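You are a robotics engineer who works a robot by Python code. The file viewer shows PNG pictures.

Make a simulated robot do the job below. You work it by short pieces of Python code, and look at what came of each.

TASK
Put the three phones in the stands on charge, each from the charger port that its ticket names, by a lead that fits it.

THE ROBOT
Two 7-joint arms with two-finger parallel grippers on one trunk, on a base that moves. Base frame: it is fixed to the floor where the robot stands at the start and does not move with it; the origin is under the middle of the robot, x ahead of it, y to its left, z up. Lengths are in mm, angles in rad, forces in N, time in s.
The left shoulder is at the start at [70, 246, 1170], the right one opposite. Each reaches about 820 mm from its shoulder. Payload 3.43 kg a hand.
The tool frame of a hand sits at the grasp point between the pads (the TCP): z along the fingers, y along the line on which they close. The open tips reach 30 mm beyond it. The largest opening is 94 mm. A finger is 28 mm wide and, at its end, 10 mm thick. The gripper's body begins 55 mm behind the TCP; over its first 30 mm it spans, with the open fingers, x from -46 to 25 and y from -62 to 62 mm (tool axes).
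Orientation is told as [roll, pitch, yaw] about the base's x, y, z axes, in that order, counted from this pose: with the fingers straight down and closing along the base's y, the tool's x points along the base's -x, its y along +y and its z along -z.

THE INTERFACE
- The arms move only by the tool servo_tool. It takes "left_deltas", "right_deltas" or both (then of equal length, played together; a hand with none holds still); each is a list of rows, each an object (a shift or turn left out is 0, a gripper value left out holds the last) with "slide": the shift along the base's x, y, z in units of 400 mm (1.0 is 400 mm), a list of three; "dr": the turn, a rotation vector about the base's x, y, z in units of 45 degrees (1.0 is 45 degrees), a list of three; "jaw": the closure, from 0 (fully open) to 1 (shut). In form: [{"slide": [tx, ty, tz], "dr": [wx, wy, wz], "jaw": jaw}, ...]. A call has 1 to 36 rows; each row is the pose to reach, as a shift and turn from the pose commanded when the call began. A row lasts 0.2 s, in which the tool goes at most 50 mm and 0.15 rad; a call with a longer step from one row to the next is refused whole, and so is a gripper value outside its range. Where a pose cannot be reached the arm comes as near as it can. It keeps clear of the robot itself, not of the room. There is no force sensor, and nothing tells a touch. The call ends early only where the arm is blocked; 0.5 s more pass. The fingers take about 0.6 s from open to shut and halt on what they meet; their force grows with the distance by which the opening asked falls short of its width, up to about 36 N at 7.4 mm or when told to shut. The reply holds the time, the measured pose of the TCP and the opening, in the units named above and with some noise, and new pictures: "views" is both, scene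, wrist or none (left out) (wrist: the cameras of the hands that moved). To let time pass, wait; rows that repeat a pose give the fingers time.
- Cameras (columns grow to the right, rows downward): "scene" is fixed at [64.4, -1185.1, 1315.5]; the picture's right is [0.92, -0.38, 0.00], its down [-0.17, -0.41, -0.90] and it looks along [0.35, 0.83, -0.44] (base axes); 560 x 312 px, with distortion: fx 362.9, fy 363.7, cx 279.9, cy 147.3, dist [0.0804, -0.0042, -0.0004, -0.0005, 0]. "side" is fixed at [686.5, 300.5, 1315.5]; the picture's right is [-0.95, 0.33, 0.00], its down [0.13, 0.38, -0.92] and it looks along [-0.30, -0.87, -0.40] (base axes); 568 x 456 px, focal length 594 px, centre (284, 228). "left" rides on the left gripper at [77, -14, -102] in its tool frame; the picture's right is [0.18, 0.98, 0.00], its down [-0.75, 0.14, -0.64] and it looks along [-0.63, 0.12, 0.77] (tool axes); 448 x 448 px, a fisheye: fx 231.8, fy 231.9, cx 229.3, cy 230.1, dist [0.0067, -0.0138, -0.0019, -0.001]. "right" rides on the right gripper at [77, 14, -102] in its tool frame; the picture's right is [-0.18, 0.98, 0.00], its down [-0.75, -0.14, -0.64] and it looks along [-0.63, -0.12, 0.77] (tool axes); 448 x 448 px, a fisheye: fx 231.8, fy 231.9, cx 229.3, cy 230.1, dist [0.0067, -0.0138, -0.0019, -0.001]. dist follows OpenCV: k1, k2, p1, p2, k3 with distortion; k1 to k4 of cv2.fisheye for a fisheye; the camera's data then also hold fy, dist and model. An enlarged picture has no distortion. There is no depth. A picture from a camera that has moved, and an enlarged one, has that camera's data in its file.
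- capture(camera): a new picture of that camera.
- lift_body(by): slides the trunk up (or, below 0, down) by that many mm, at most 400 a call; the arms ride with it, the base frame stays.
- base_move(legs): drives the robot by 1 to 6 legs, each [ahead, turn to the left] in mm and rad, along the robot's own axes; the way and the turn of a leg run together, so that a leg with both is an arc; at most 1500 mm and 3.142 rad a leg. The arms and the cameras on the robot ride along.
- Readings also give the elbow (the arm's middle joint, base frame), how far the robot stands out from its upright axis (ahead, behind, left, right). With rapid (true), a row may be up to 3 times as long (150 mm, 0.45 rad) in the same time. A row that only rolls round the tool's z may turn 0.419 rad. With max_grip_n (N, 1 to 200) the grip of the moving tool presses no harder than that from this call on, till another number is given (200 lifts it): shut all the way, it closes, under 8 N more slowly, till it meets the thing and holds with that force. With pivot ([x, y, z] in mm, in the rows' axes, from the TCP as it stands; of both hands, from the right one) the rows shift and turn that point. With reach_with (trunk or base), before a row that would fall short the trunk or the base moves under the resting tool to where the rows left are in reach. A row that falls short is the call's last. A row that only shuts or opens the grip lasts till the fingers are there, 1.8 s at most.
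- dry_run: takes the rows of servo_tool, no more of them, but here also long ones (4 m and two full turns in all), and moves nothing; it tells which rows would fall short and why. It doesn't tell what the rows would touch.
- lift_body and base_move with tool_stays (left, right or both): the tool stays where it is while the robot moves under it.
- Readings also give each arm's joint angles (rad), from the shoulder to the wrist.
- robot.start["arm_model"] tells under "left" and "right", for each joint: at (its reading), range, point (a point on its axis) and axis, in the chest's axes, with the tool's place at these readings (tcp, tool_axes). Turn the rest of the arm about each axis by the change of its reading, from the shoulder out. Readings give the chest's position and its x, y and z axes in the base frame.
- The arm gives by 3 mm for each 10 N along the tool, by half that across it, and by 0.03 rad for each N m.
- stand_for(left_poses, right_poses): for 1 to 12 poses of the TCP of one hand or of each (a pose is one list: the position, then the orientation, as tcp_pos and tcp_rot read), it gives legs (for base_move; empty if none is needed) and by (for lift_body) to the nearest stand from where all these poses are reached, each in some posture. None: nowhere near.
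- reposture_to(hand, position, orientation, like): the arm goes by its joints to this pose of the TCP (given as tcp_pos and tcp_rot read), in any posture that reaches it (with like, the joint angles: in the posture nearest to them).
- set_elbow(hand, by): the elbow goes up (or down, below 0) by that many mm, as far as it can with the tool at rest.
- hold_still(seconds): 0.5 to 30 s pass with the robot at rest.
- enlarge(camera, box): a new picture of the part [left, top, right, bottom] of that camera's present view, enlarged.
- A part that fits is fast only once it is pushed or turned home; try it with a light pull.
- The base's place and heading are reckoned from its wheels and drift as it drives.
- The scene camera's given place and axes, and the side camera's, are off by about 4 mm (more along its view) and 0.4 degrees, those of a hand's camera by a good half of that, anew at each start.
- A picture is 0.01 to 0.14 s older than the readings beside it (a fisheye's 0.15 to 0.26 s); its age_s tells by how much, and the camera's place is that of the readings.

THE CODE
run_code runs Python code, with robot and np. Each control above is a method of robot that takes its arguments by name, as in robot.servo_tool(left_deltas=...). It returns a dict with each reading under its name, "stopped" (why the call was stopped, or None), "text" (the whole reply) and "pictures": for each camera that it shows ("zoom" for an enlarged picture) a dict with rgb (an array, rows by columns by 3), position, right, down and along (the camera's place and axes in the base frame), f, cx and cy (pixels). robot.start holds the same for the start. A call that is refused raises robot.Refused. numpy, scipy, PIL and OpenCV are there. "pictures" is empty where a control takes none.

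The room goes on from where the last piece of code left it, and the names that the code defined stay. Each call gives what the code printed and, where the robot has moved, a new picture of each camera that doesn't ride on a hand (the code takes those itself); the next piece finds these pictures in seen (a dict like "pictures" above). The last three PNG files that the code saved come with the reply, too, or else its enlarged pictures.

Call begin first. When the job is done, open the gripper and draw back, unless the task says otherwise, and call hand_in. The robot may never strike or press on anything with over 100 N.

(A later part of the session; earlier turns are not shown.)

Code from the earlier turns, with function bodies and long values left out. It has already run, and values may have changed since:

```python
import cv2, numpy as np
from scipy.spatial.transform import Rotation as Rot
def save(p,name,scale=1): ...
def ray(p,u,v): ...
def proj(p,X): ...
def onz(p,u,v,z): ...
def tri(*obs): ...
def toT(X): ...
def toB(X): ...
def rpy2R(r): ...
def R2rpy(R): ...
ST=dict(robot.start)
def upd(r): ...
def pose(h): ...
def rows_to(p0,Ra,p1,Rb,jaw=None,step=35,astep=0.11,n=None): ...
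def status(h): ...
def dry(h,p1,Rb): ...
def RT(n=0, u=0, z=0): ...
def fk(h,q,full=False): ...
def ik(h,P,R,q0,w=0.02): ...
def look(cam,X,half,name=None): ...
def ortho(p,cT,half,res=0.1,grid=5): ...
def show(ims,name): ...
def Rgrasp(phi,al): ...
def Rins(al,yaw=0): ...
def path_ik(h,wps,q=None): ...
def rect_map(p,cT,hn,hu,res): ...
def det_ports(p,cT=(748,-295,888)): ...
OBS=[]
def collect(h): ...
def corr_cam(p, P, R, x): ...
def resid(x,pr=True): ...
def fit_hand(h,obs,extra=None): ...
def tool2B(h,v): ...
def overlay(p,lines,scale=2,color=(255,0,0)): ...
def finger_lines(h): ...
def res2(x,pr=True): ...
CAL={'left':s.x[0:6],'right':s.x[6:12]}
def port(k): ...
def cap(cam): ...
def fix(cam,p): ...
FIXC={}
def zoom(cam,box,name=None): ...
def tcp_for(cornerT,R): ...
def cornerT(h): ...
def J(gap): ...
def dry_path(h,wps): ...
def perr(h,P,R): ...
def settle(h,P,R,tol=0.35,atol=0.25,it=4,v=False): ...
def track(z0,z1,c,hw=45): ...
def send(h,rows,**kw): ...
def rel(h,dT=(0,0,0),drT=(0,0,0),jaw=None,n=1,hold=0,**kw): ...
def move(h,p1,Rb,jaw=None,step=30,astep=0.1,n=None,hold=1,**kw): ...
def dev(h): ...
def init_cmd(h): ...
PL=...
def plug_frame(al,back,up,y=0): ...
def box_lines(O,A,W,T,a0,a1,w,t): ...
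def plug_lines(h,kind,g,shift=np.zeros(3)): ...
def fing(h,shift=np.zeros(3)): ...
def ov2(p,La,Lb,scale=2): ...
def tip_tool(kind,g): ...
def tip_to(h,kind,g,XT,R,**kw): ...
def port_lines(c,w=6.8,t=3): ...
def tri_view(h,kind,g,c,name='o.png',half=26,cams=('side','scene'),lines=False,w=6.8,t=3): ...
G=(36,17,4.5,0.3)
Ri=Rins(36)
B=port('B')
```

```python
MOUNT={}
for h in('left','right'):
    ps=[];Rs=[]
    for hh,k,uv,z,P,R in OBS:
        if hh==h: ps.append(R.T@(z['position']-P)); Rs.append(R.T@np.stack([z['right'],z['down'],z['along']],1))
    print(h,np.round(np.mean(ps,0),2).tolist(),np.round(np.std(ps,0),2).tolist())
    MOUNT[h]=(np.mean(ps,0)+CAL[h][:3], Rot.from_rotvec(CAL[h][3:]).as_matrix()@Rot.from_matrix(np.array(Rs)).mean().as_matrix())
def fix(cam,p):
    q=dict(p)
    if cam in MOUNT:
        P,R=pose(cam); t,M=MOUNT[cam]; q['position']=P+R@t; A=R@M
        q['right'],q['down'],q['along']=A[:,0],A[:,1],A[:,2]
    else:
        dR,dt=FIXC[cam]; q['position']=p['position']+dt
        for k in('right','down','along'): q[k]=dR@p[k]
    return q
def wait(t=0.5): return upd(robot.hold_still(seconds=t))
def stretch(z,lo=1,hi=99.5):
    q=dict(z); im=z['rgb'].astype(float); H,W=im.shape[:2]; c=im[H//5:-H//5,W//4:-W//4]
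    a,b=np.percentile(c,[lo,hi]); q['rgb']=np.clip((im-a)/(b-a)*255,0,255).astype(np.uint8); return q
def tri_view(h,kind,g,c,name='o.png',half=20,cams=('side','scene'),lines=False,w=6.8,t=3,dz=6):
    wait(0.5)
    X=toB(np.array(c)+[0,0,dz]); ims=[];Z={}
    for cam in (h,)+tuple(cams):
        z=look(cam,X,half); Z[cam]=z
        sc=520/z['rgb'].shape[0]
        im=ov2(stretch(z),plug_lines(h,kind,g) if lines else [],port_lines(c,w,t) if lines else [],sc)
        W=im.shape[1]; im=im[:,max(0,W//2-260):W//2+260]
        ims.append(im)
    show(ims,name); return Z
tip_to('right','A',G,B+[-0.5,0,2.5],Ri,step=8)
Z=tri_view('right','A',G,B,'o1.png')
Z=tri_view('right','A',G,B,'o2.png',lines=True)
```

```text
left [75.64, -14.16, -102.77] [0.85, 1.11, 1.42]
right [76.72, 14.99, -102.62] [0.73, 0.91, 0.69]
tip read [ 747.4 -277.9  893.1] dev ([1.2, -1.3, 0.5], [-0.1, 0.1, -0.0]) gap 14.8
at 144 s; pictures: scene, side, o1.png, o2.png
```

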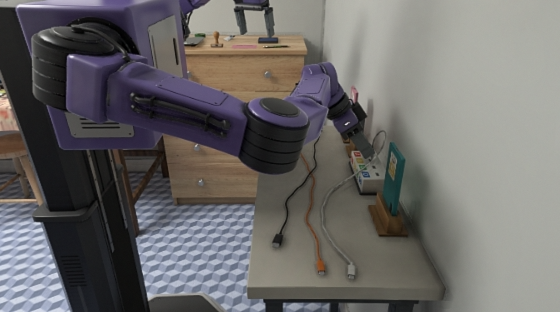

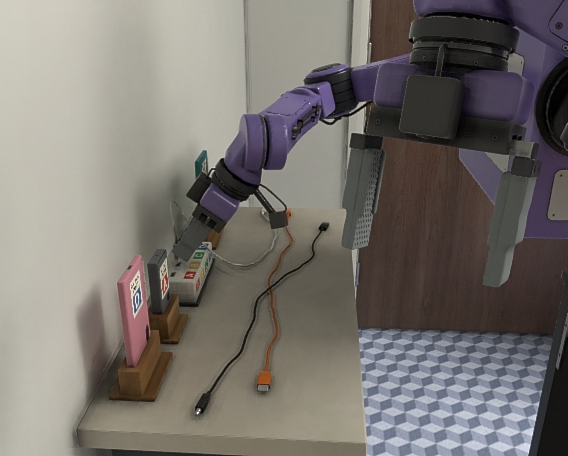

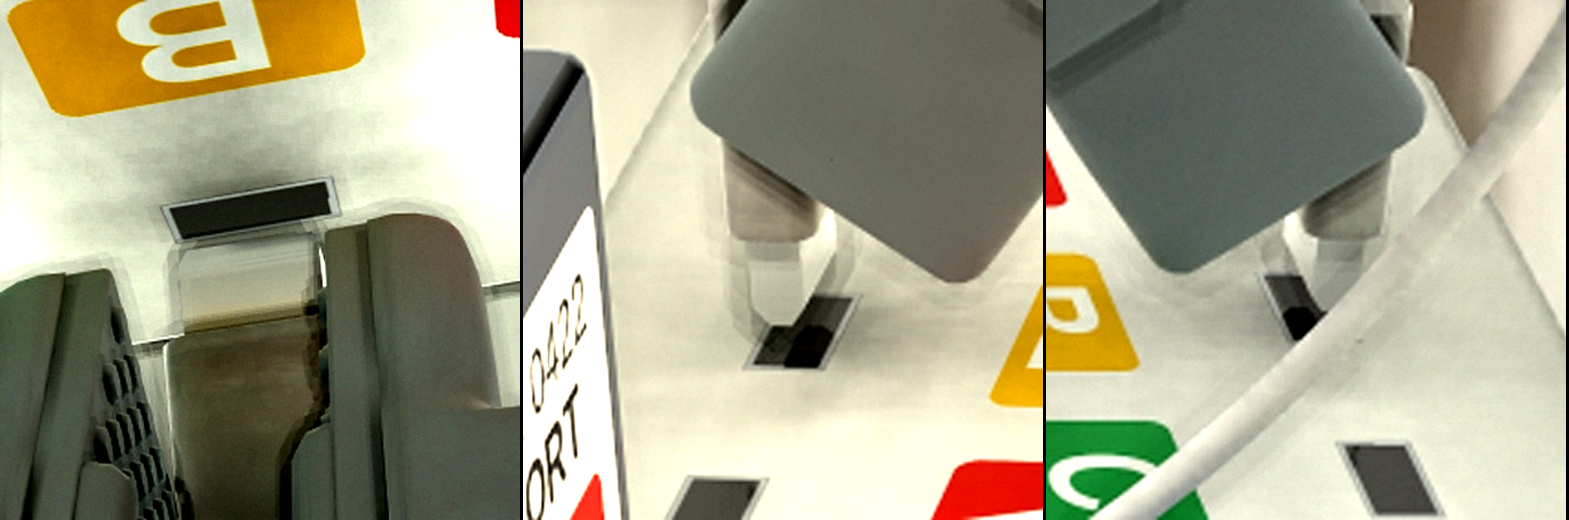

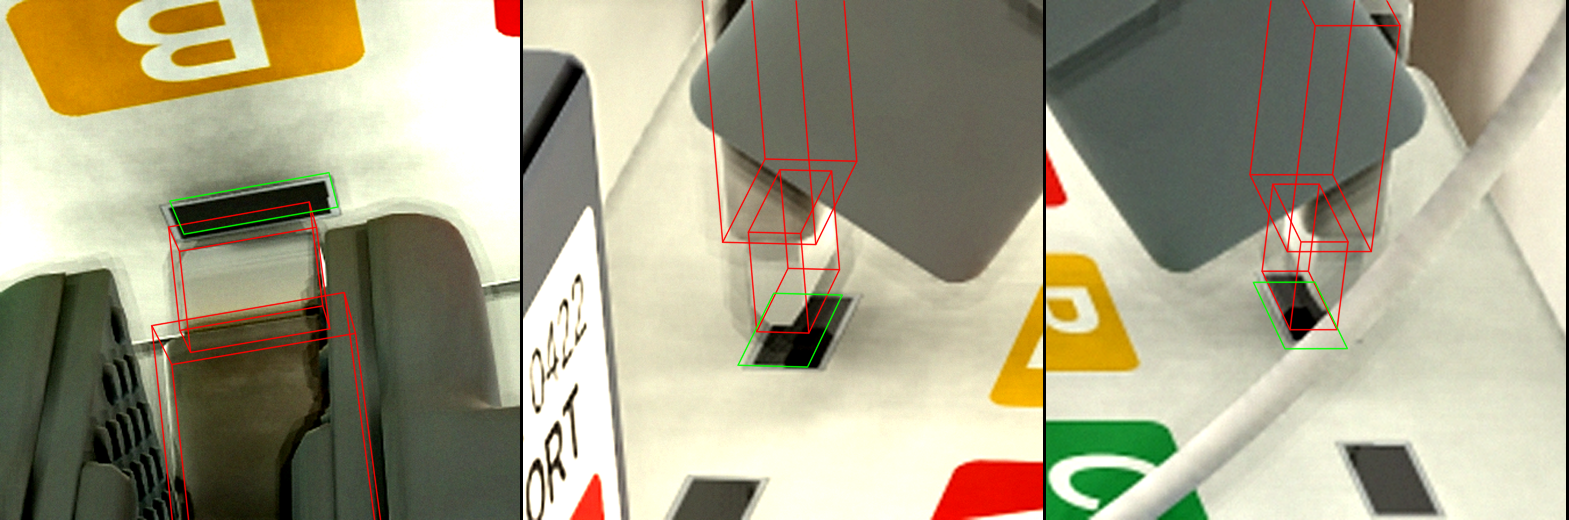

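```python
off=np.array([-0.8,0.4,0])
for dz in (-1,-4,-7):
    tip_to('right','A',G,B+off+[0,0,dz],Ri,n=2)
Z=tri_view('right','A',G,B,'o1.png')
```

```text
tip read [ 745.3 -276.5  890.3] dev ([-0.7, -0.2, 1.1], [-0.2, -0.1, -0.1]) gap 14.8
tip read [ 745.7 -275.8  888.3] dev ([-0.5, 0.3, 2.0], [0.0, -0.3, 0.1]) gap 14.8
tip read [ 745.7 -277.1  887.5] dev ([-0.5, -0.8, 4.1], [-0.2, -0.4, -0.1]) gap 14.8
at 147 s; pictures: scene, side, o1.png
```

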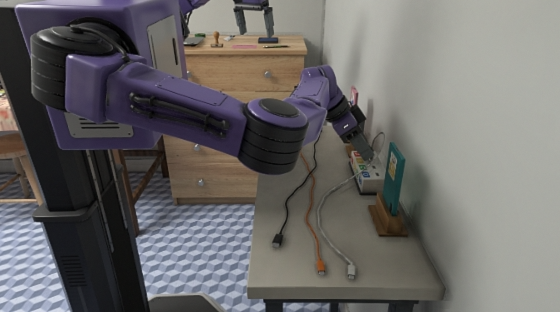

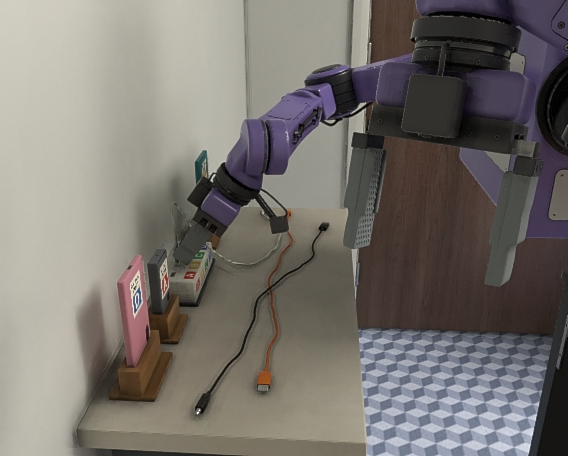

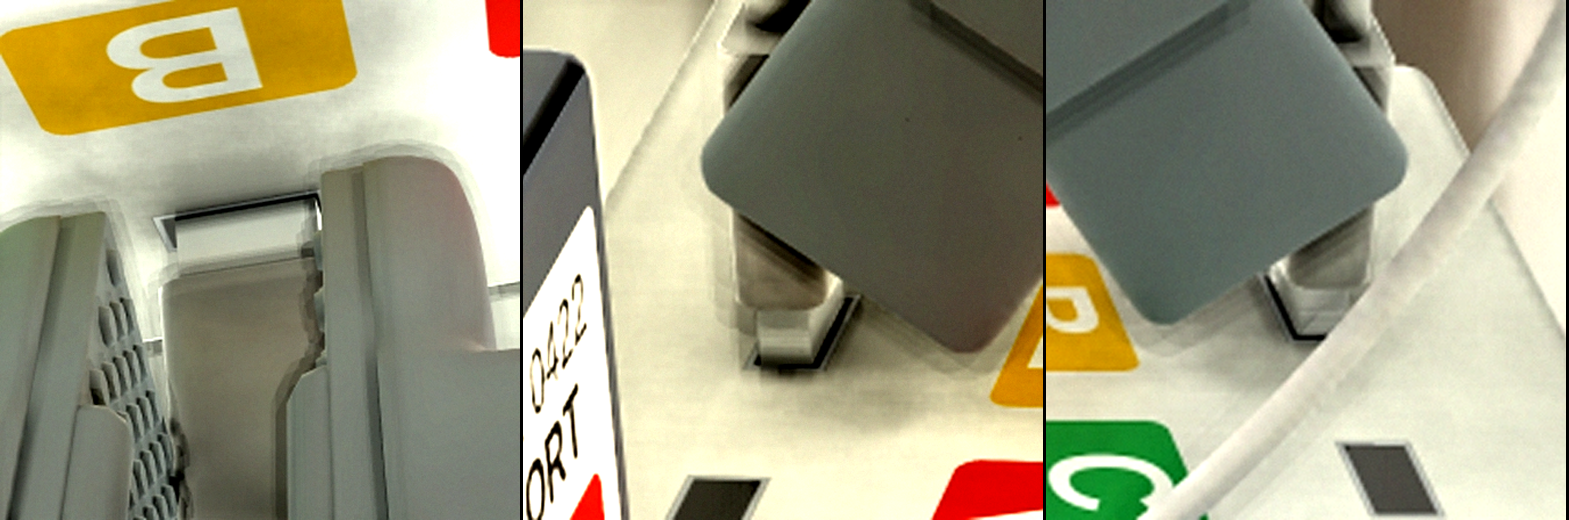

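```python
off=np.array([-1.6,0.4,0])
for dz in (-7,-9,-11):
    tip_to('right','A',G,B+off+[0,0,dz],Ri,n=2)
Z=tri_view('right','A',G,B,'o1.png')
```

```text
tip read [ 745.3 -276.7  885.7] dev ([-0.2, -0.5, 2.3], [-0.2, -0.5, 0.0]) gap 14.8
tip read [ 745.6 -276.7  886.9] dev ([-0.1, -0.5, 5.5], [-0.1, -0.7, -0.0]) gap 14.8
tip read [ 744.6 -276.3  884.7] dev ([-1.1, -0.2, 5.2], [-0.0, -0.8, 0.1]) gap 14.8
at 150 s; pictures: scene, side, o1.png
```

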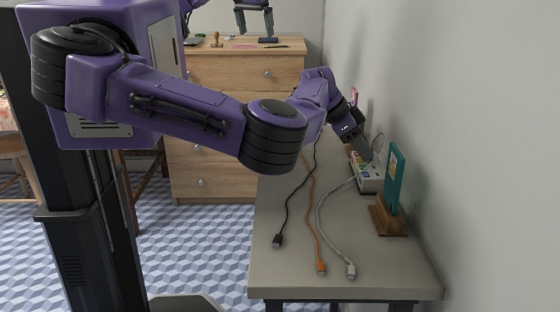

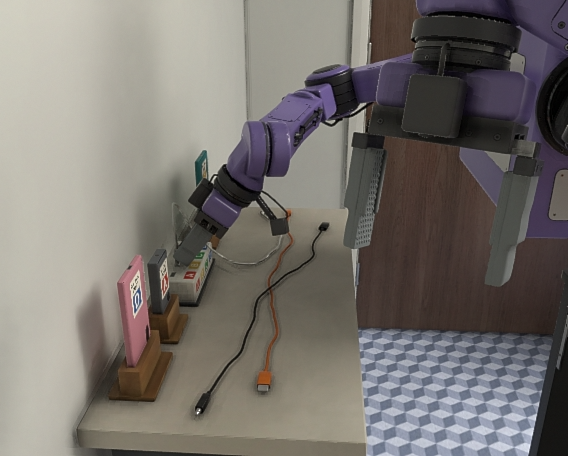

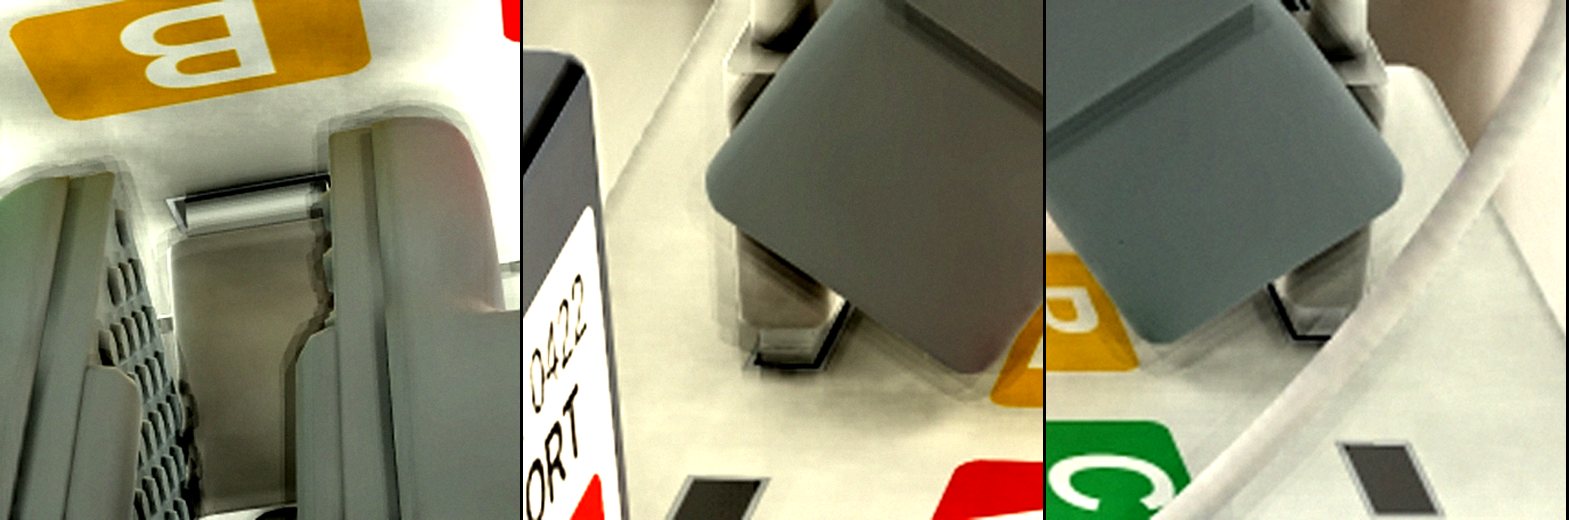

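```python
for dz in (-13,-15):
    tip_to('right','A',G,B+off+[0,0,dz],Ri,n=2)
Z=tri_view('right','A',G,B,'o1.png')
```

```text
tip read [ 746.  -276.8  883.7] dev ([0.1, -0.6, 6.1], [-0.1, -1.0, -0.1]) gap 14.8
tip read [ 744.7 -277.   882. ] dev ([-0.9, -0.9, 6.6], [-0.1, -0.7, 0.0]) gap 14.8
at 152 s; pictures: scene, side, o1.png
```

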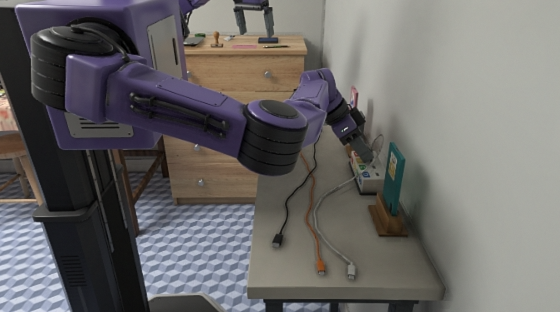

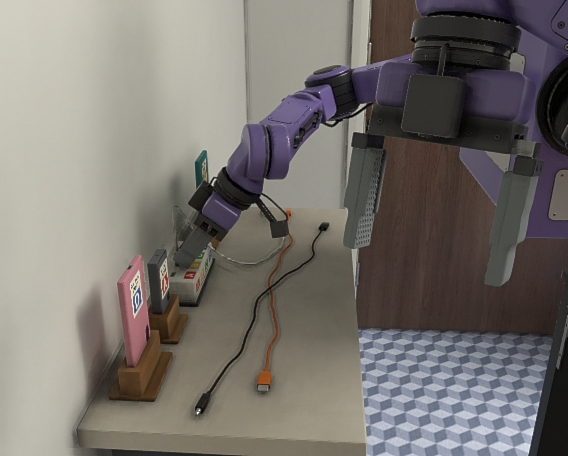

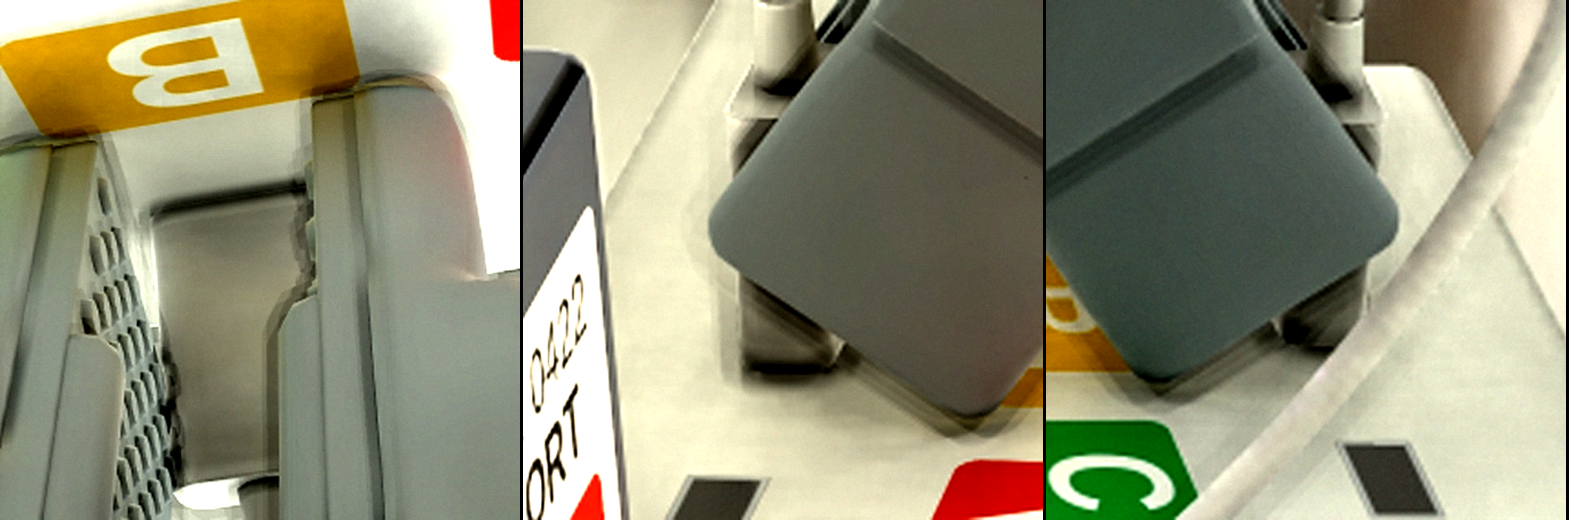

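```python
tip_to('right','A',G,B+off+[0,0,-17],Ri,n=2)
Z1=tri_view('right','A',G,B,'o1.png')
tip_to('right','A',G,B+[-1,0,-9],Ri,n=3)
tip_to('right','A',G,B+[-1,0,-6.5],Ri,n=2)
Z2=tri_view('right','A',G,B,'o2.png')
```

```text
tip read [ 744.7 -277.   881.9] dev ([-1.0, -0.9, 8.4], [0.0, -0.8, 0.1]) gap 14.8
tip read [ 744.7 -277.1  881.8] dev ([-1.0, -0.5, 0.7], [-0.2, 0.1, -0.1]) gap 14.8
tip read [ 746.8 -276.9  882.9] dev ([1.1, -0.4, -0.7], [-0.1, 0.2, 0.0]) gap 14.8
at 155 s; pictures: scene, side, o1.png, o2.png
```

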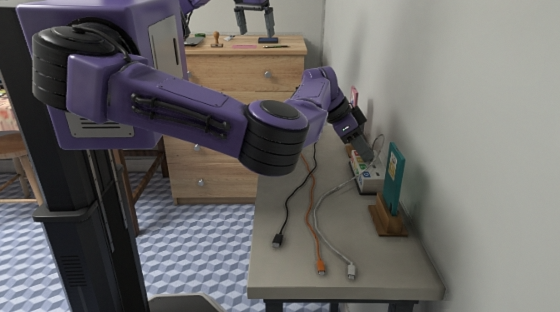

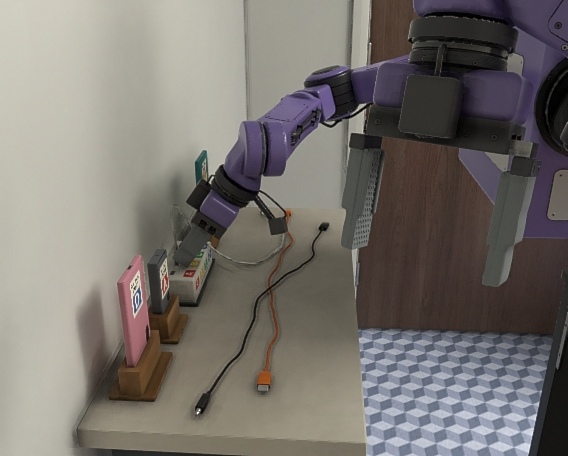

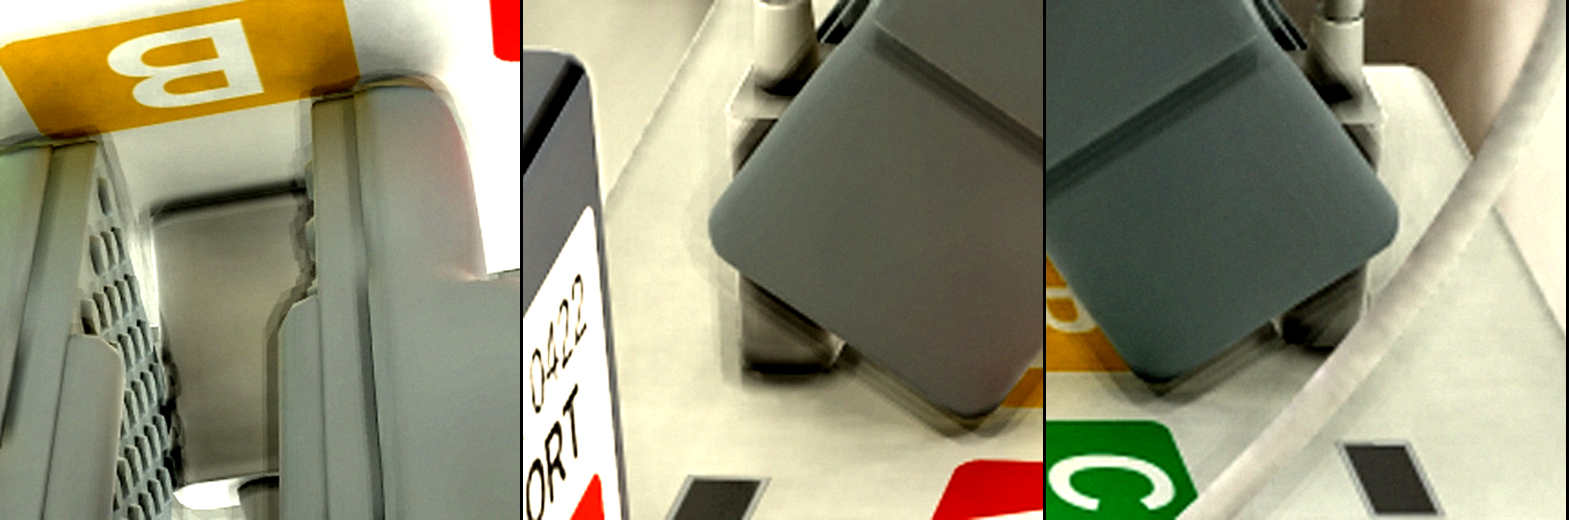

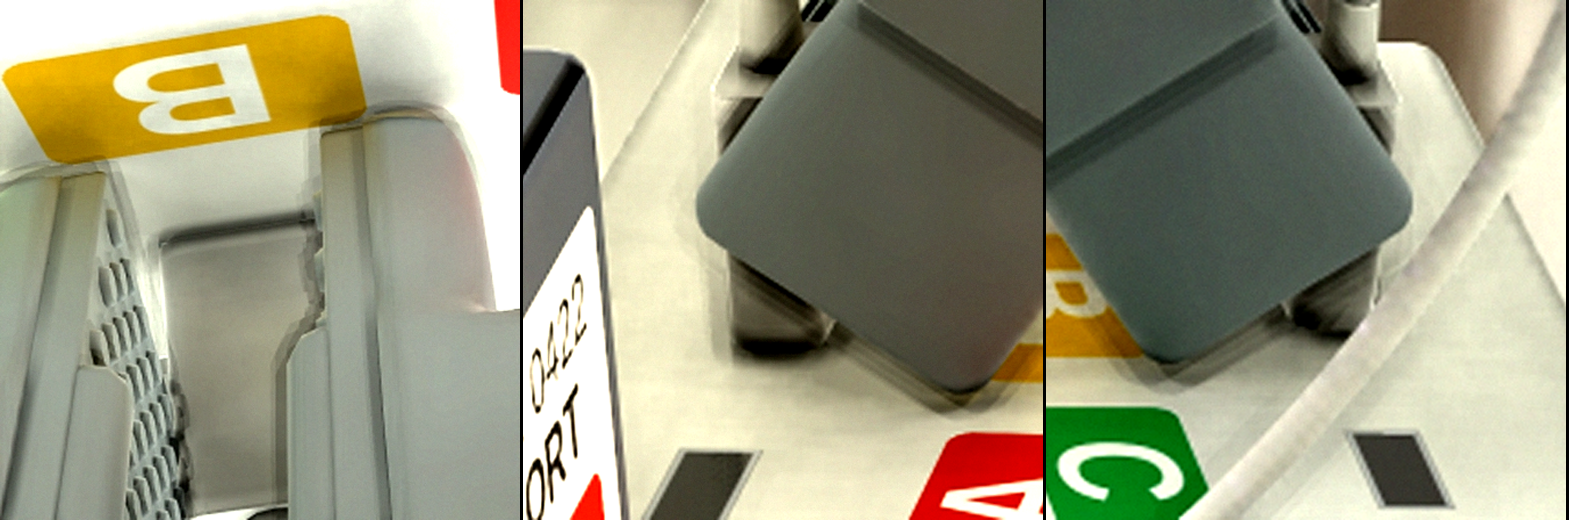

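```python
tip_to('right','A',G,B+[-1.3,0,-12],Ri,n=3)
tip_to('right','A',G,B+[-1.3,0,-9.5],Ri,n=1)
rel('right',jaw=J(25)); print(ST['right_finger_gap'])
rel('right',(-12,0,14),n=3)
rel('right',(-50,0,50),n=4,hold=1)
wait()
p=cap('right'); save(p,'r.png',2)
z=look('side',toB([700,-330,930]),110,'z2.png')
z=look('scene',toB([680,-400,900]),170,'z3.png')
```

```text
tip read [ 746.6 -277.3  881.7] dev ([0.9, -0.7, 3.4], [-0.1, -0.3, -0.1]) gap 14.8
tip read [ 746.2 -277.   881.7] dev ([0.7, -0.6, 1.0], [-0.1, -0.1, 0.2]) gap 14.8
24.7
at 160 s; pictures: scene, side, r.png, z2.png, z3.png
```

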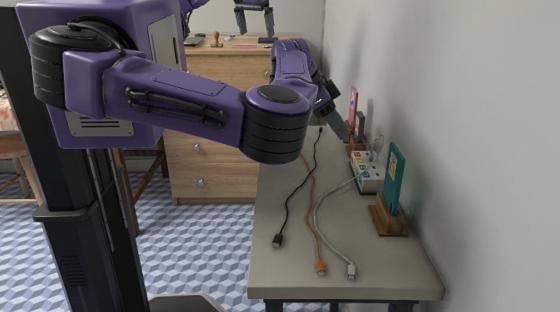

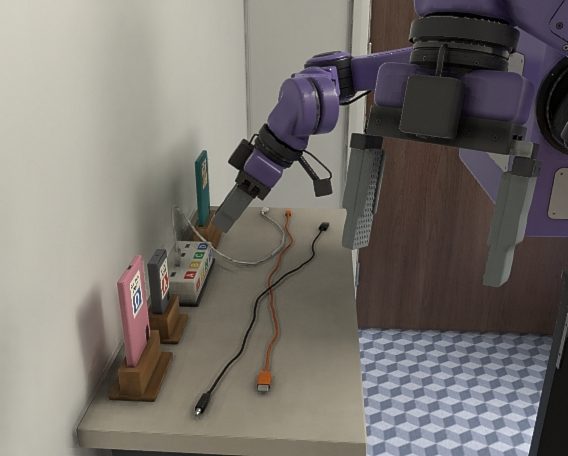

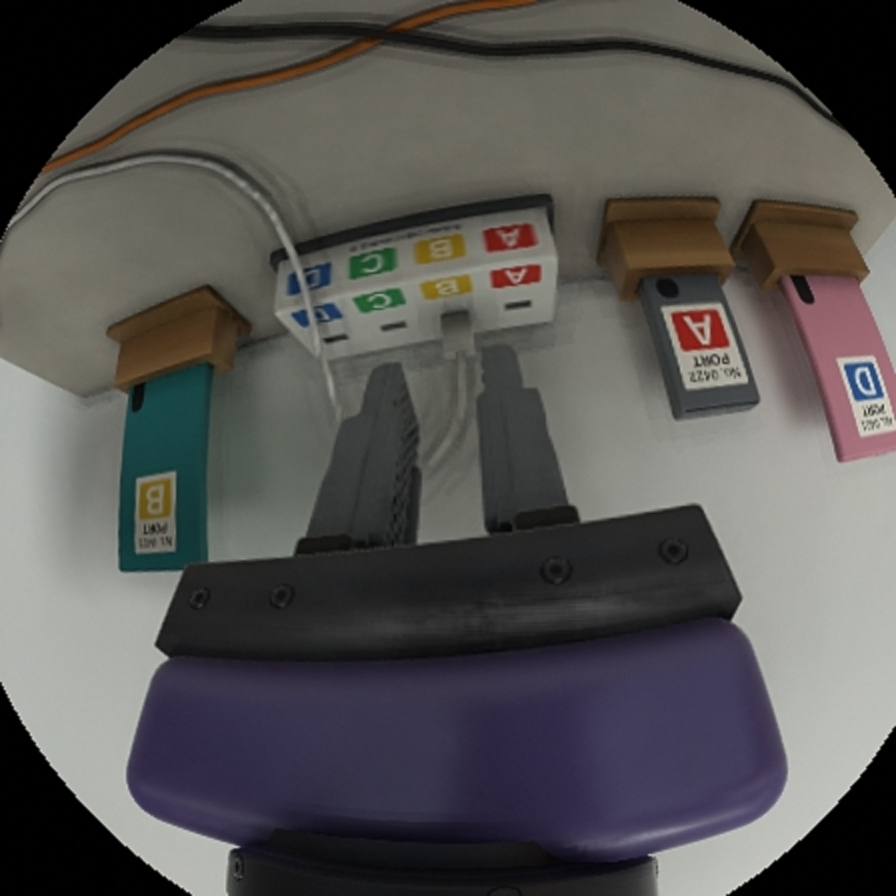

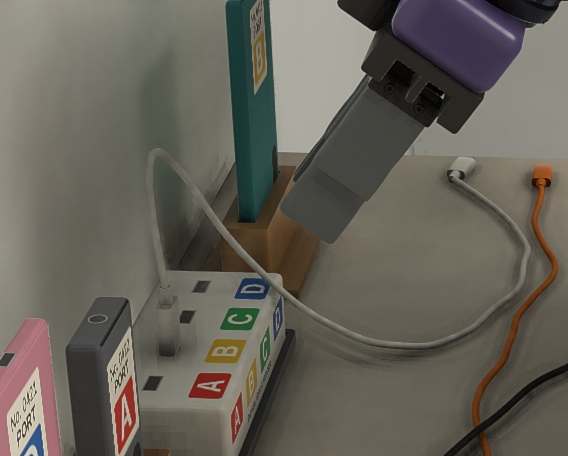

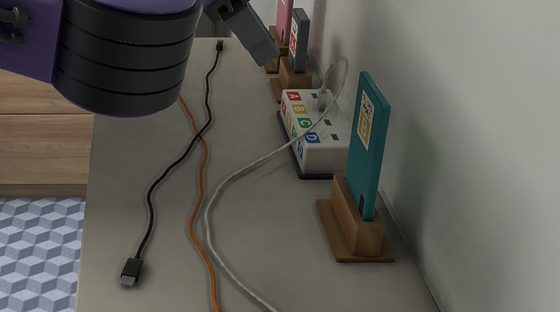

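```python
move('right',toB([620,-330,1060]),Rins(20),jaw=0)
move('right',toB([660,-462,1090]),Rins(5))
move('right',toB([735,-462,1075]),Rins(0)); wait()
TE=np.array([738.5,-463,1012.5])
t1=look('right',toB(TE),42); 
move('right',toB([720,-500,1080]),Rins(10,25)); wait()
t2=look('right',toB(TE),42); 
t3=look('side',toB(TE),42); t4=look('scene',toB(TE),42)
show([ortho(t,TE,20,0.1) for t in(t1,t2,t3,t4)],'o1.png')
show([ortho(t,TE,45,0.15) for t in(t1,t2)],'o2.png')
```

```text
at 167 s; pictures: scene, side, o1.png, o2.png
```

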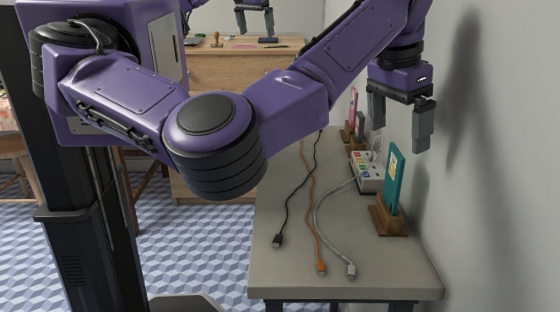

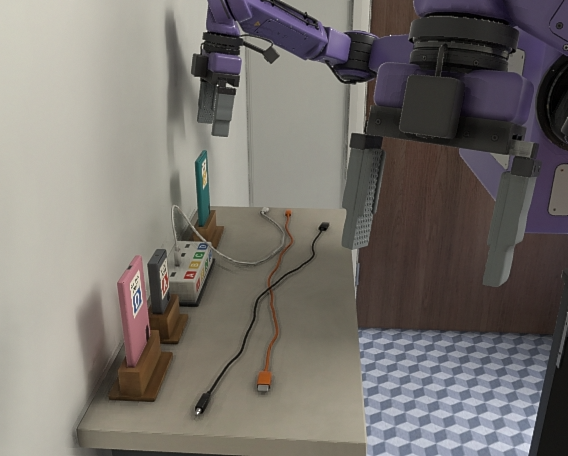

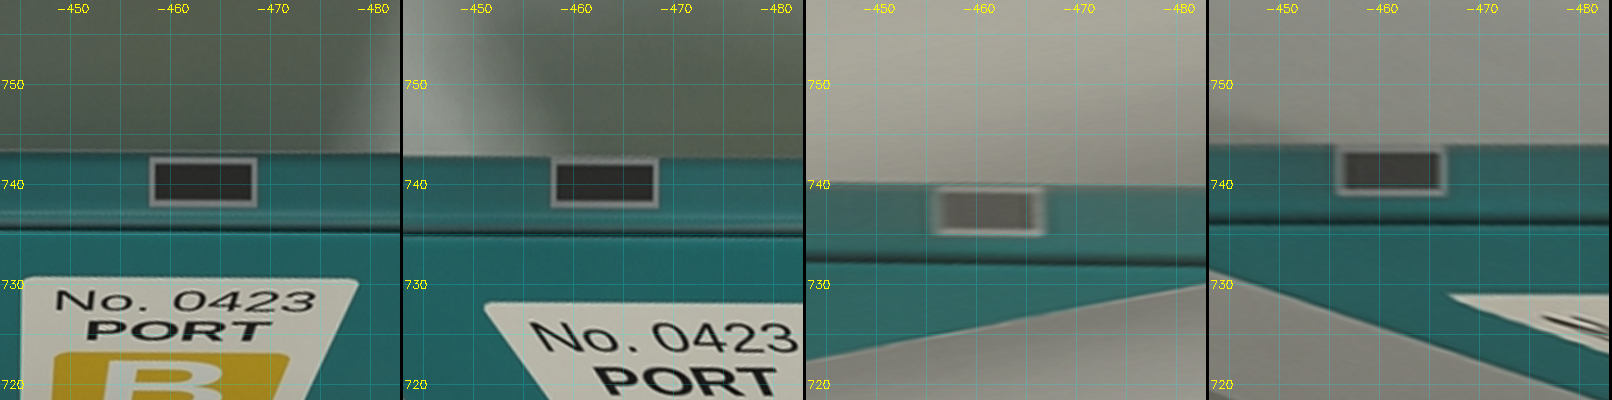

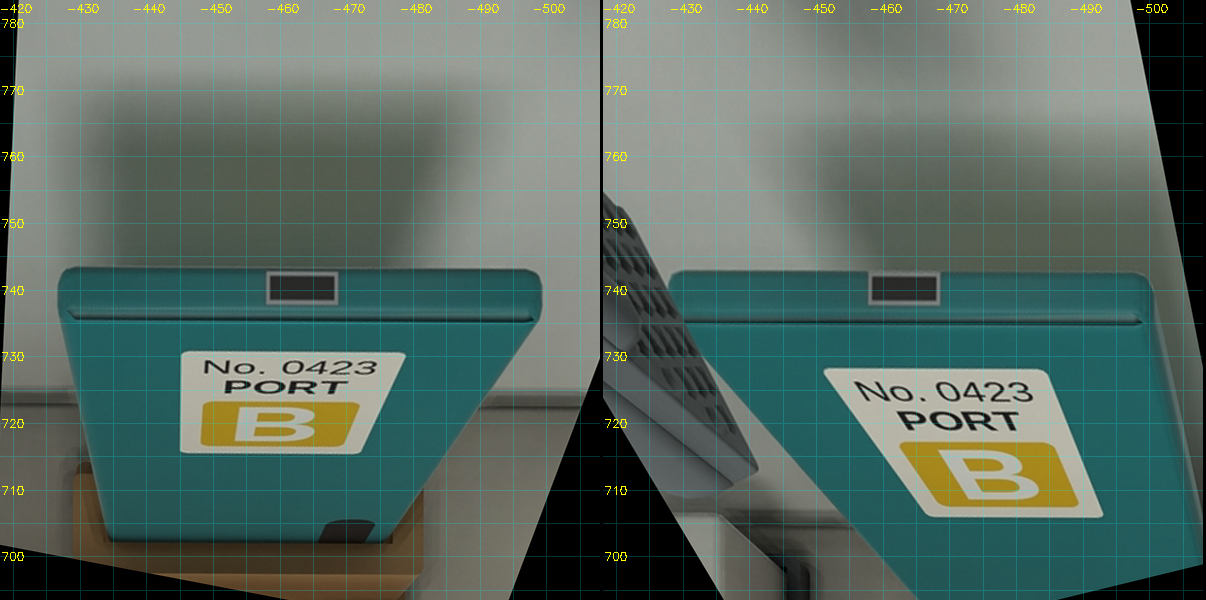

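```python
TE=np.array([740.2,-463.3,1012.5])
move('right',toB([620,-570,1070]),Rins(0)); 
move('right',toB([620,-580,990]),Rins(0)); wait()
ims=[]
for cT in ([640,-585,856.5],[591,-590,856.5],[520,-525,858]):
    z=look('right',toB(cT),38); ims.append(ortho(z,np.array(cT),32,0.13))
show(ims,'o1.png')
p=cap('right'); save(p,'r.png',2)
move('right',toB([560,-650,1120]),Rins(10))
move('right',toB([400,-760,1150]),Rins(20,20)); status('right')
```

```text
right T [ 397.7 -762.8 1150.3] rpyT [ -0.1 -19.9  20. ] gap 93.6 elbowT [  47.6 -763.2 1164.9] q [1.75, 2.39, 2.0, 2.35, -0.4, -2.14, 0.45]
at 174 s; pictures: scene, side, o1.png, r.png
```

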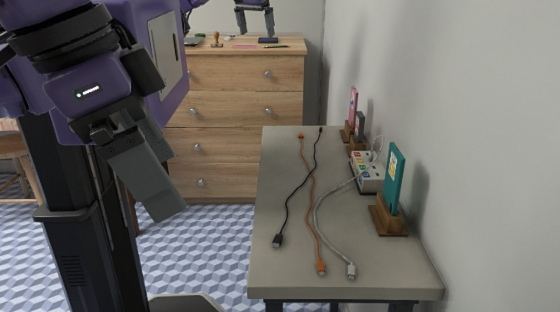

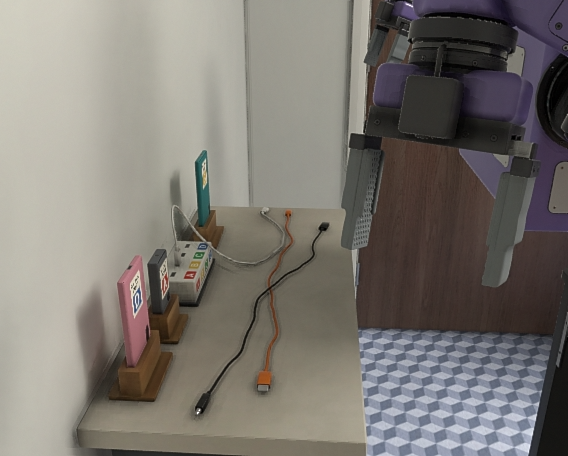

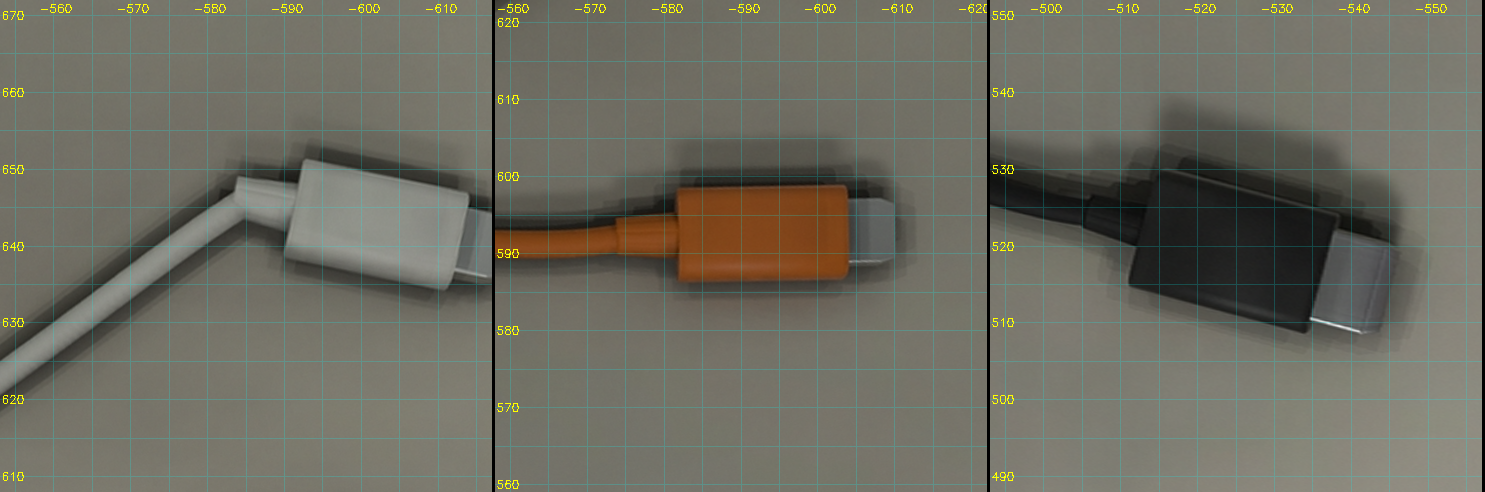

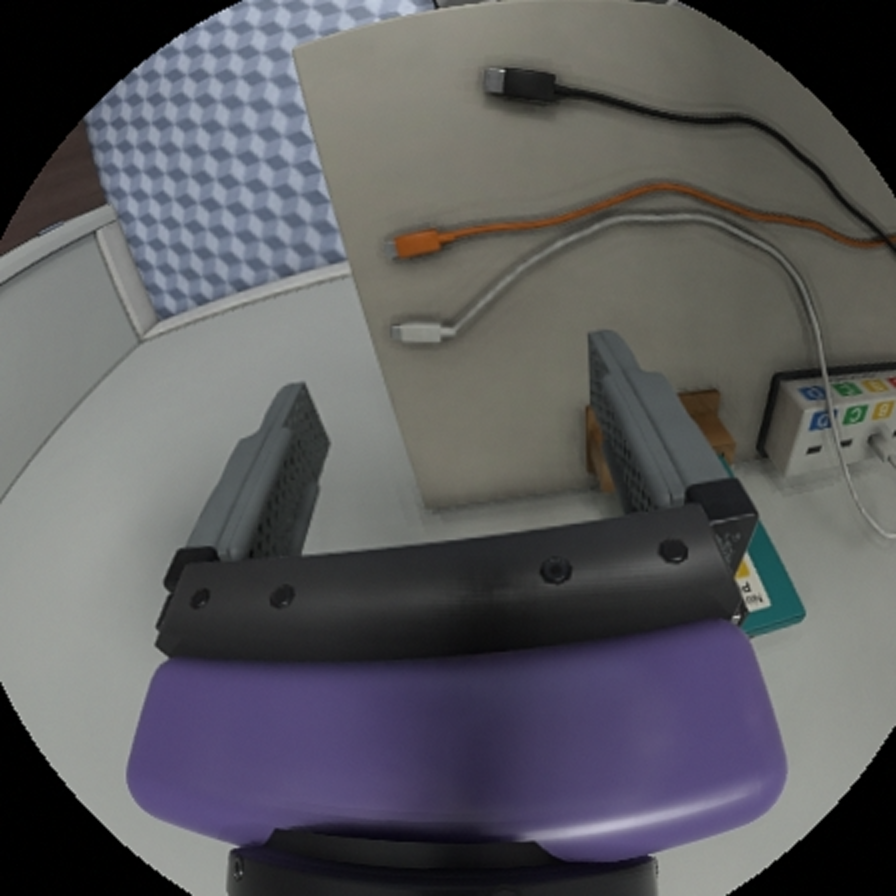

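```python
Rg=Rgrasp(-87,35)
wps=[('a',toB([560,-150,1100]),RT(0,-15,60)),('b',toB([600,-450,1020]),Rgrasp(-87,55)),('c',tcp_for([635,-598,900],Rg),Rg),('d',tcp_for([643,-598,851],Rg),Rg),('e',toB([690,-463,1080]),Rins(35))]
path_ik('left',wps); dry_path('left',[(P,R) for n,P,R in wps])
for n,P,R in wps[:3]:
    move('left',P,R,jaw=J(26)); status('left')
```

```text
left a err 0.0 [1.72, 0.75, 1.73, 2.15, 0.65, 2.49, -1.71] elbow [ 454.2  127.9 1225.4] wrist [ 535.5 -192.6 1283.5]
left b err 0.0 [0.92, 0.01, 2.18, 1.65, 0.46, 1.82, -0.83] elbow [ 469.6  -67.7 1026.1] wrist [ 594.3 -341.2 1175.7]
left c err 0.0 [0.7, -0.35, 2.3, 1.07, 0.59, 1.17, -1.05] elbow [ 414.1 -169.5  997.6] wrist [ 626.1 -426.9 1037.1]
left d err 0.0 [0.7, -0.37, 2.28, 0.9, 0.72, 1.04, -1.15] elbow [ 413.4 -174.1  999.8] wrist [ 634.1 -426.9  988.1]
left e err 0.0 [1.72, -0.21, 1.56, 1.23, 0.55, 1.81, -2.26] elbow [ 503.1 -136.5 1227.5] wrist [ 581.  -463.1 1235.6]
every row is in reach
left T [ 562.8 -150.3 1102.1] rpyT [  0.  -15.4  59.8] gap 26.2 elbowT [ 452.1  129.3 1231.2] q [1.76, 0.75, 1.7, 2.14, 0.69, 2.46, -1.69]
left T [ 601.8 -450.3 1021.2] rpyT [-0.1 34.7 93. ] gap 26.2 elbowT [ 478.5  -66.3 1035.4] q [0.98, 0.03, 2.14, 1.64, 0.53, 1.78, -0.79]
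left T [ 633.7 -582.   927.2] rpyT [-0.6 54.7 92.6] gap 26.2 elbowT [ 442.  -144.9 1013.8] q [0.84, -0.25, 2.08, 1.08, 0.84, 1.02, -0.9]
at 183 s; pictures: scene, side
```

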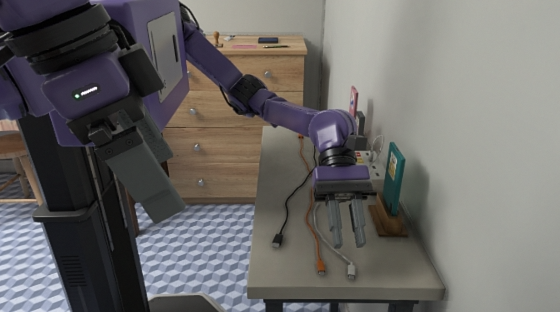

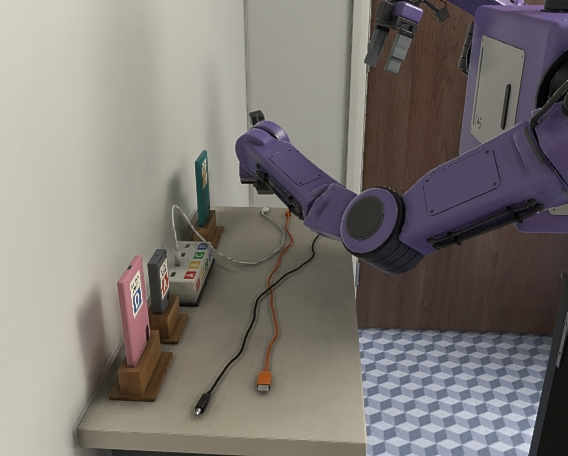

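```python
Rg=Rgrasp(-92,35)
move('left',tcp_for([643,-598.5,868],Rg),Rg,step=12); wait(); print(cornerT('left'),dev('left'))
z=look('left',toB([643,-603,857]),30,'z1.png')
show([ortho(z,np.array([643,-603,856.5]),26,0.1)],'o.png')
z=look('scene',toB([643,-603,860]),35,'z2.png')
```

```text
[ 644.9 -598.5  867.7] ([1.9, -0.1, -0.2], [0.2, -0.1, -0.1])
at 185 s; pictures: scene, side, z1.png, o.png, z2.png
```

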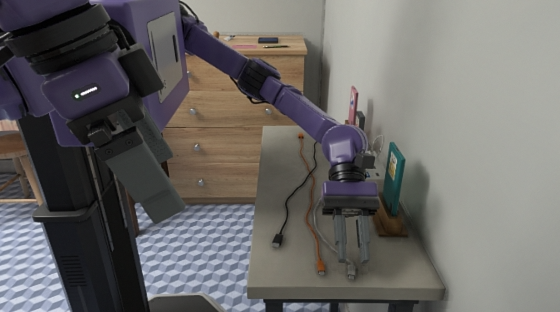

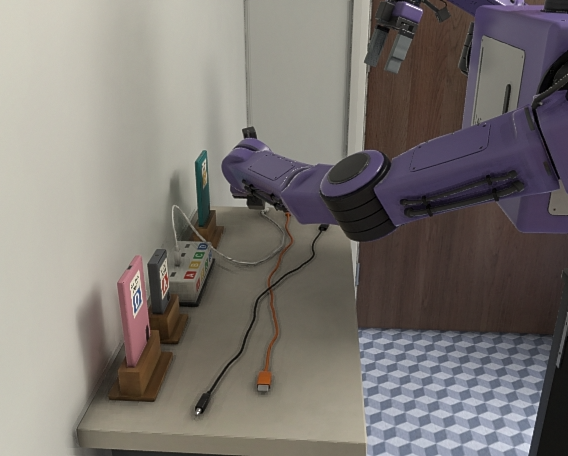

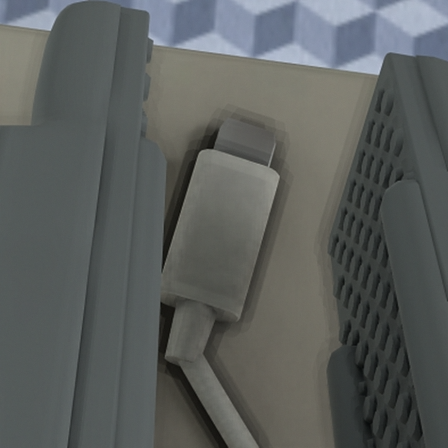

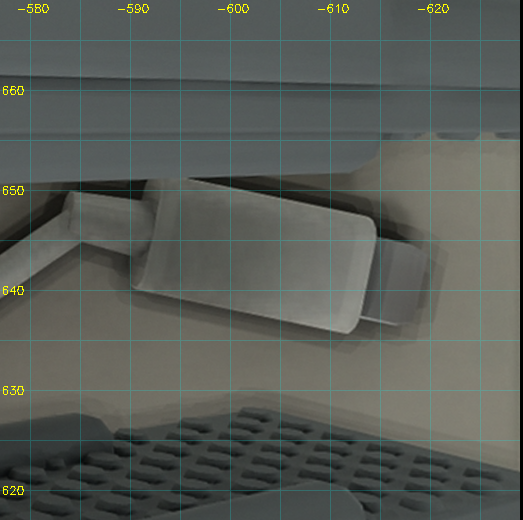

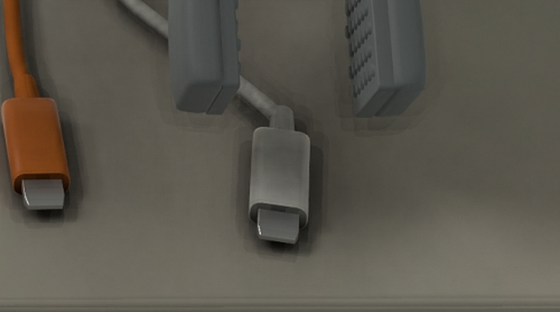

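```python
for z in (857,853.5,851.5,850):
    move('left',tcp_for([643.3,-599.5,z],Rg),Rg,step=6); print(cornerT('left'),dev('left'))
wait()
z=look('scene',toB([643,-603,858]),25,'z1.png')
rel('left',jaw=1,max_grip_n=10); print(ST['left_finger_gap'])
wait()
z=look('scene',toB([643,-603,858]),25,'z2.png')
z=look('left',toB([643,-603,857]),28,'z3.png')
```

```text
[ 644.1 -600.4  857.9] ([0.7, -1.1, 1.0], [0.4, -0.1, -0.1])
[ 644.9 -598.5  854.9] ([1.6, 0.7, 1.5], [0.5, -0.1, -0.0])
[ 644.8 -599.7  852.1] ([1.5, -0.4, 0.7], [0.3, -0.1, -0.2])
[ 646.4 -600.1  850. ] ([3.2, -0.8, 0.1], [0.3, -0.1, -0.2])
11.4
at 190 s; pictures: scene, side, z1.png, z2.png, z3.png
```

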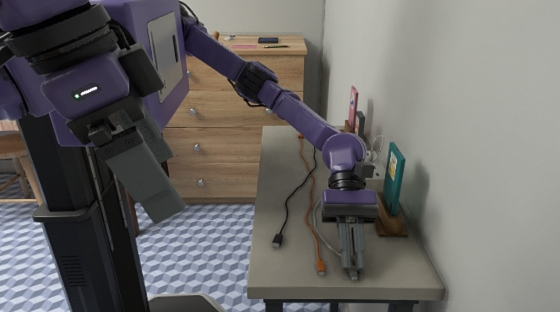

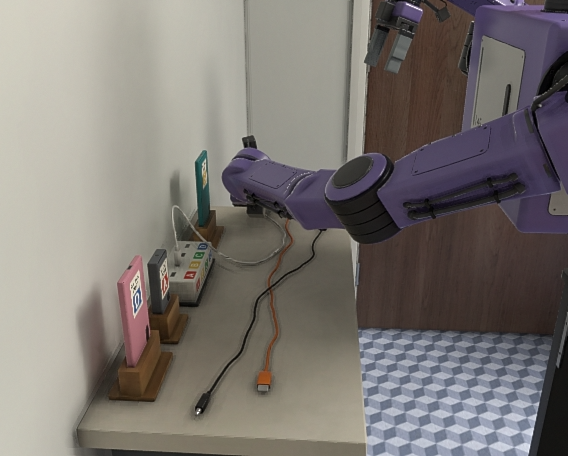

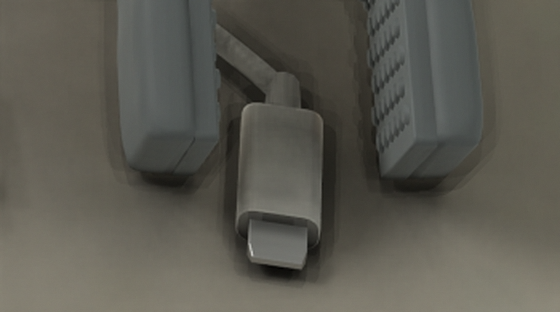

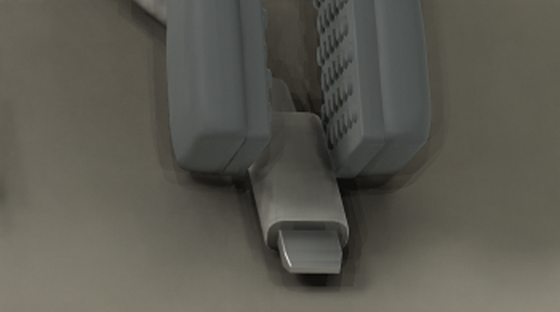

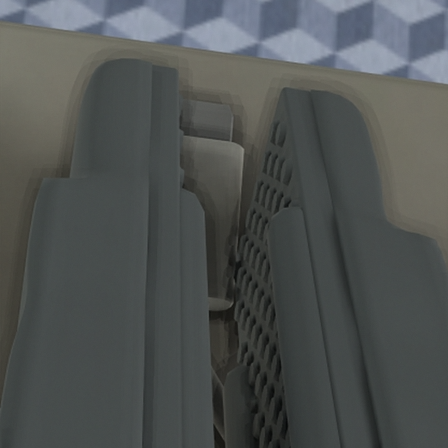

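```python
rel('left',jaw=J(18)); 
move('left',tcp_for([643.3,-600.3,848.7],Rg),Rg,step=6); print(cornerT('left'),dev('left'))
rel('left',jaw=1,max_grip_n=200); print(ST['left_finger_gap'],dev('left'))
wait()
z=look('scene',toB([643,-603,858]),25,'z1.png')
rel('left',(-5,10,35),n=4,hold=1); wait(); print(ST['left_finger_gap'])
z=look('scene',tool2B('left',[-5,0,30]),25,'z2.png')
z=look('left',tool2B('left',[-5,0,30]),25,'z3.png')
```

```text
[ 646.5 -599.8  850. ] ([3.2, 0.4, 1.3], [0.2, -0.0, -0.0])
10.9 ([3.1, -0.4, 1.3], [0.1, 0.0, -0.2])
10.9
at 194 s; pictures: scene, side, z1.png, z2.png, z3.png
```

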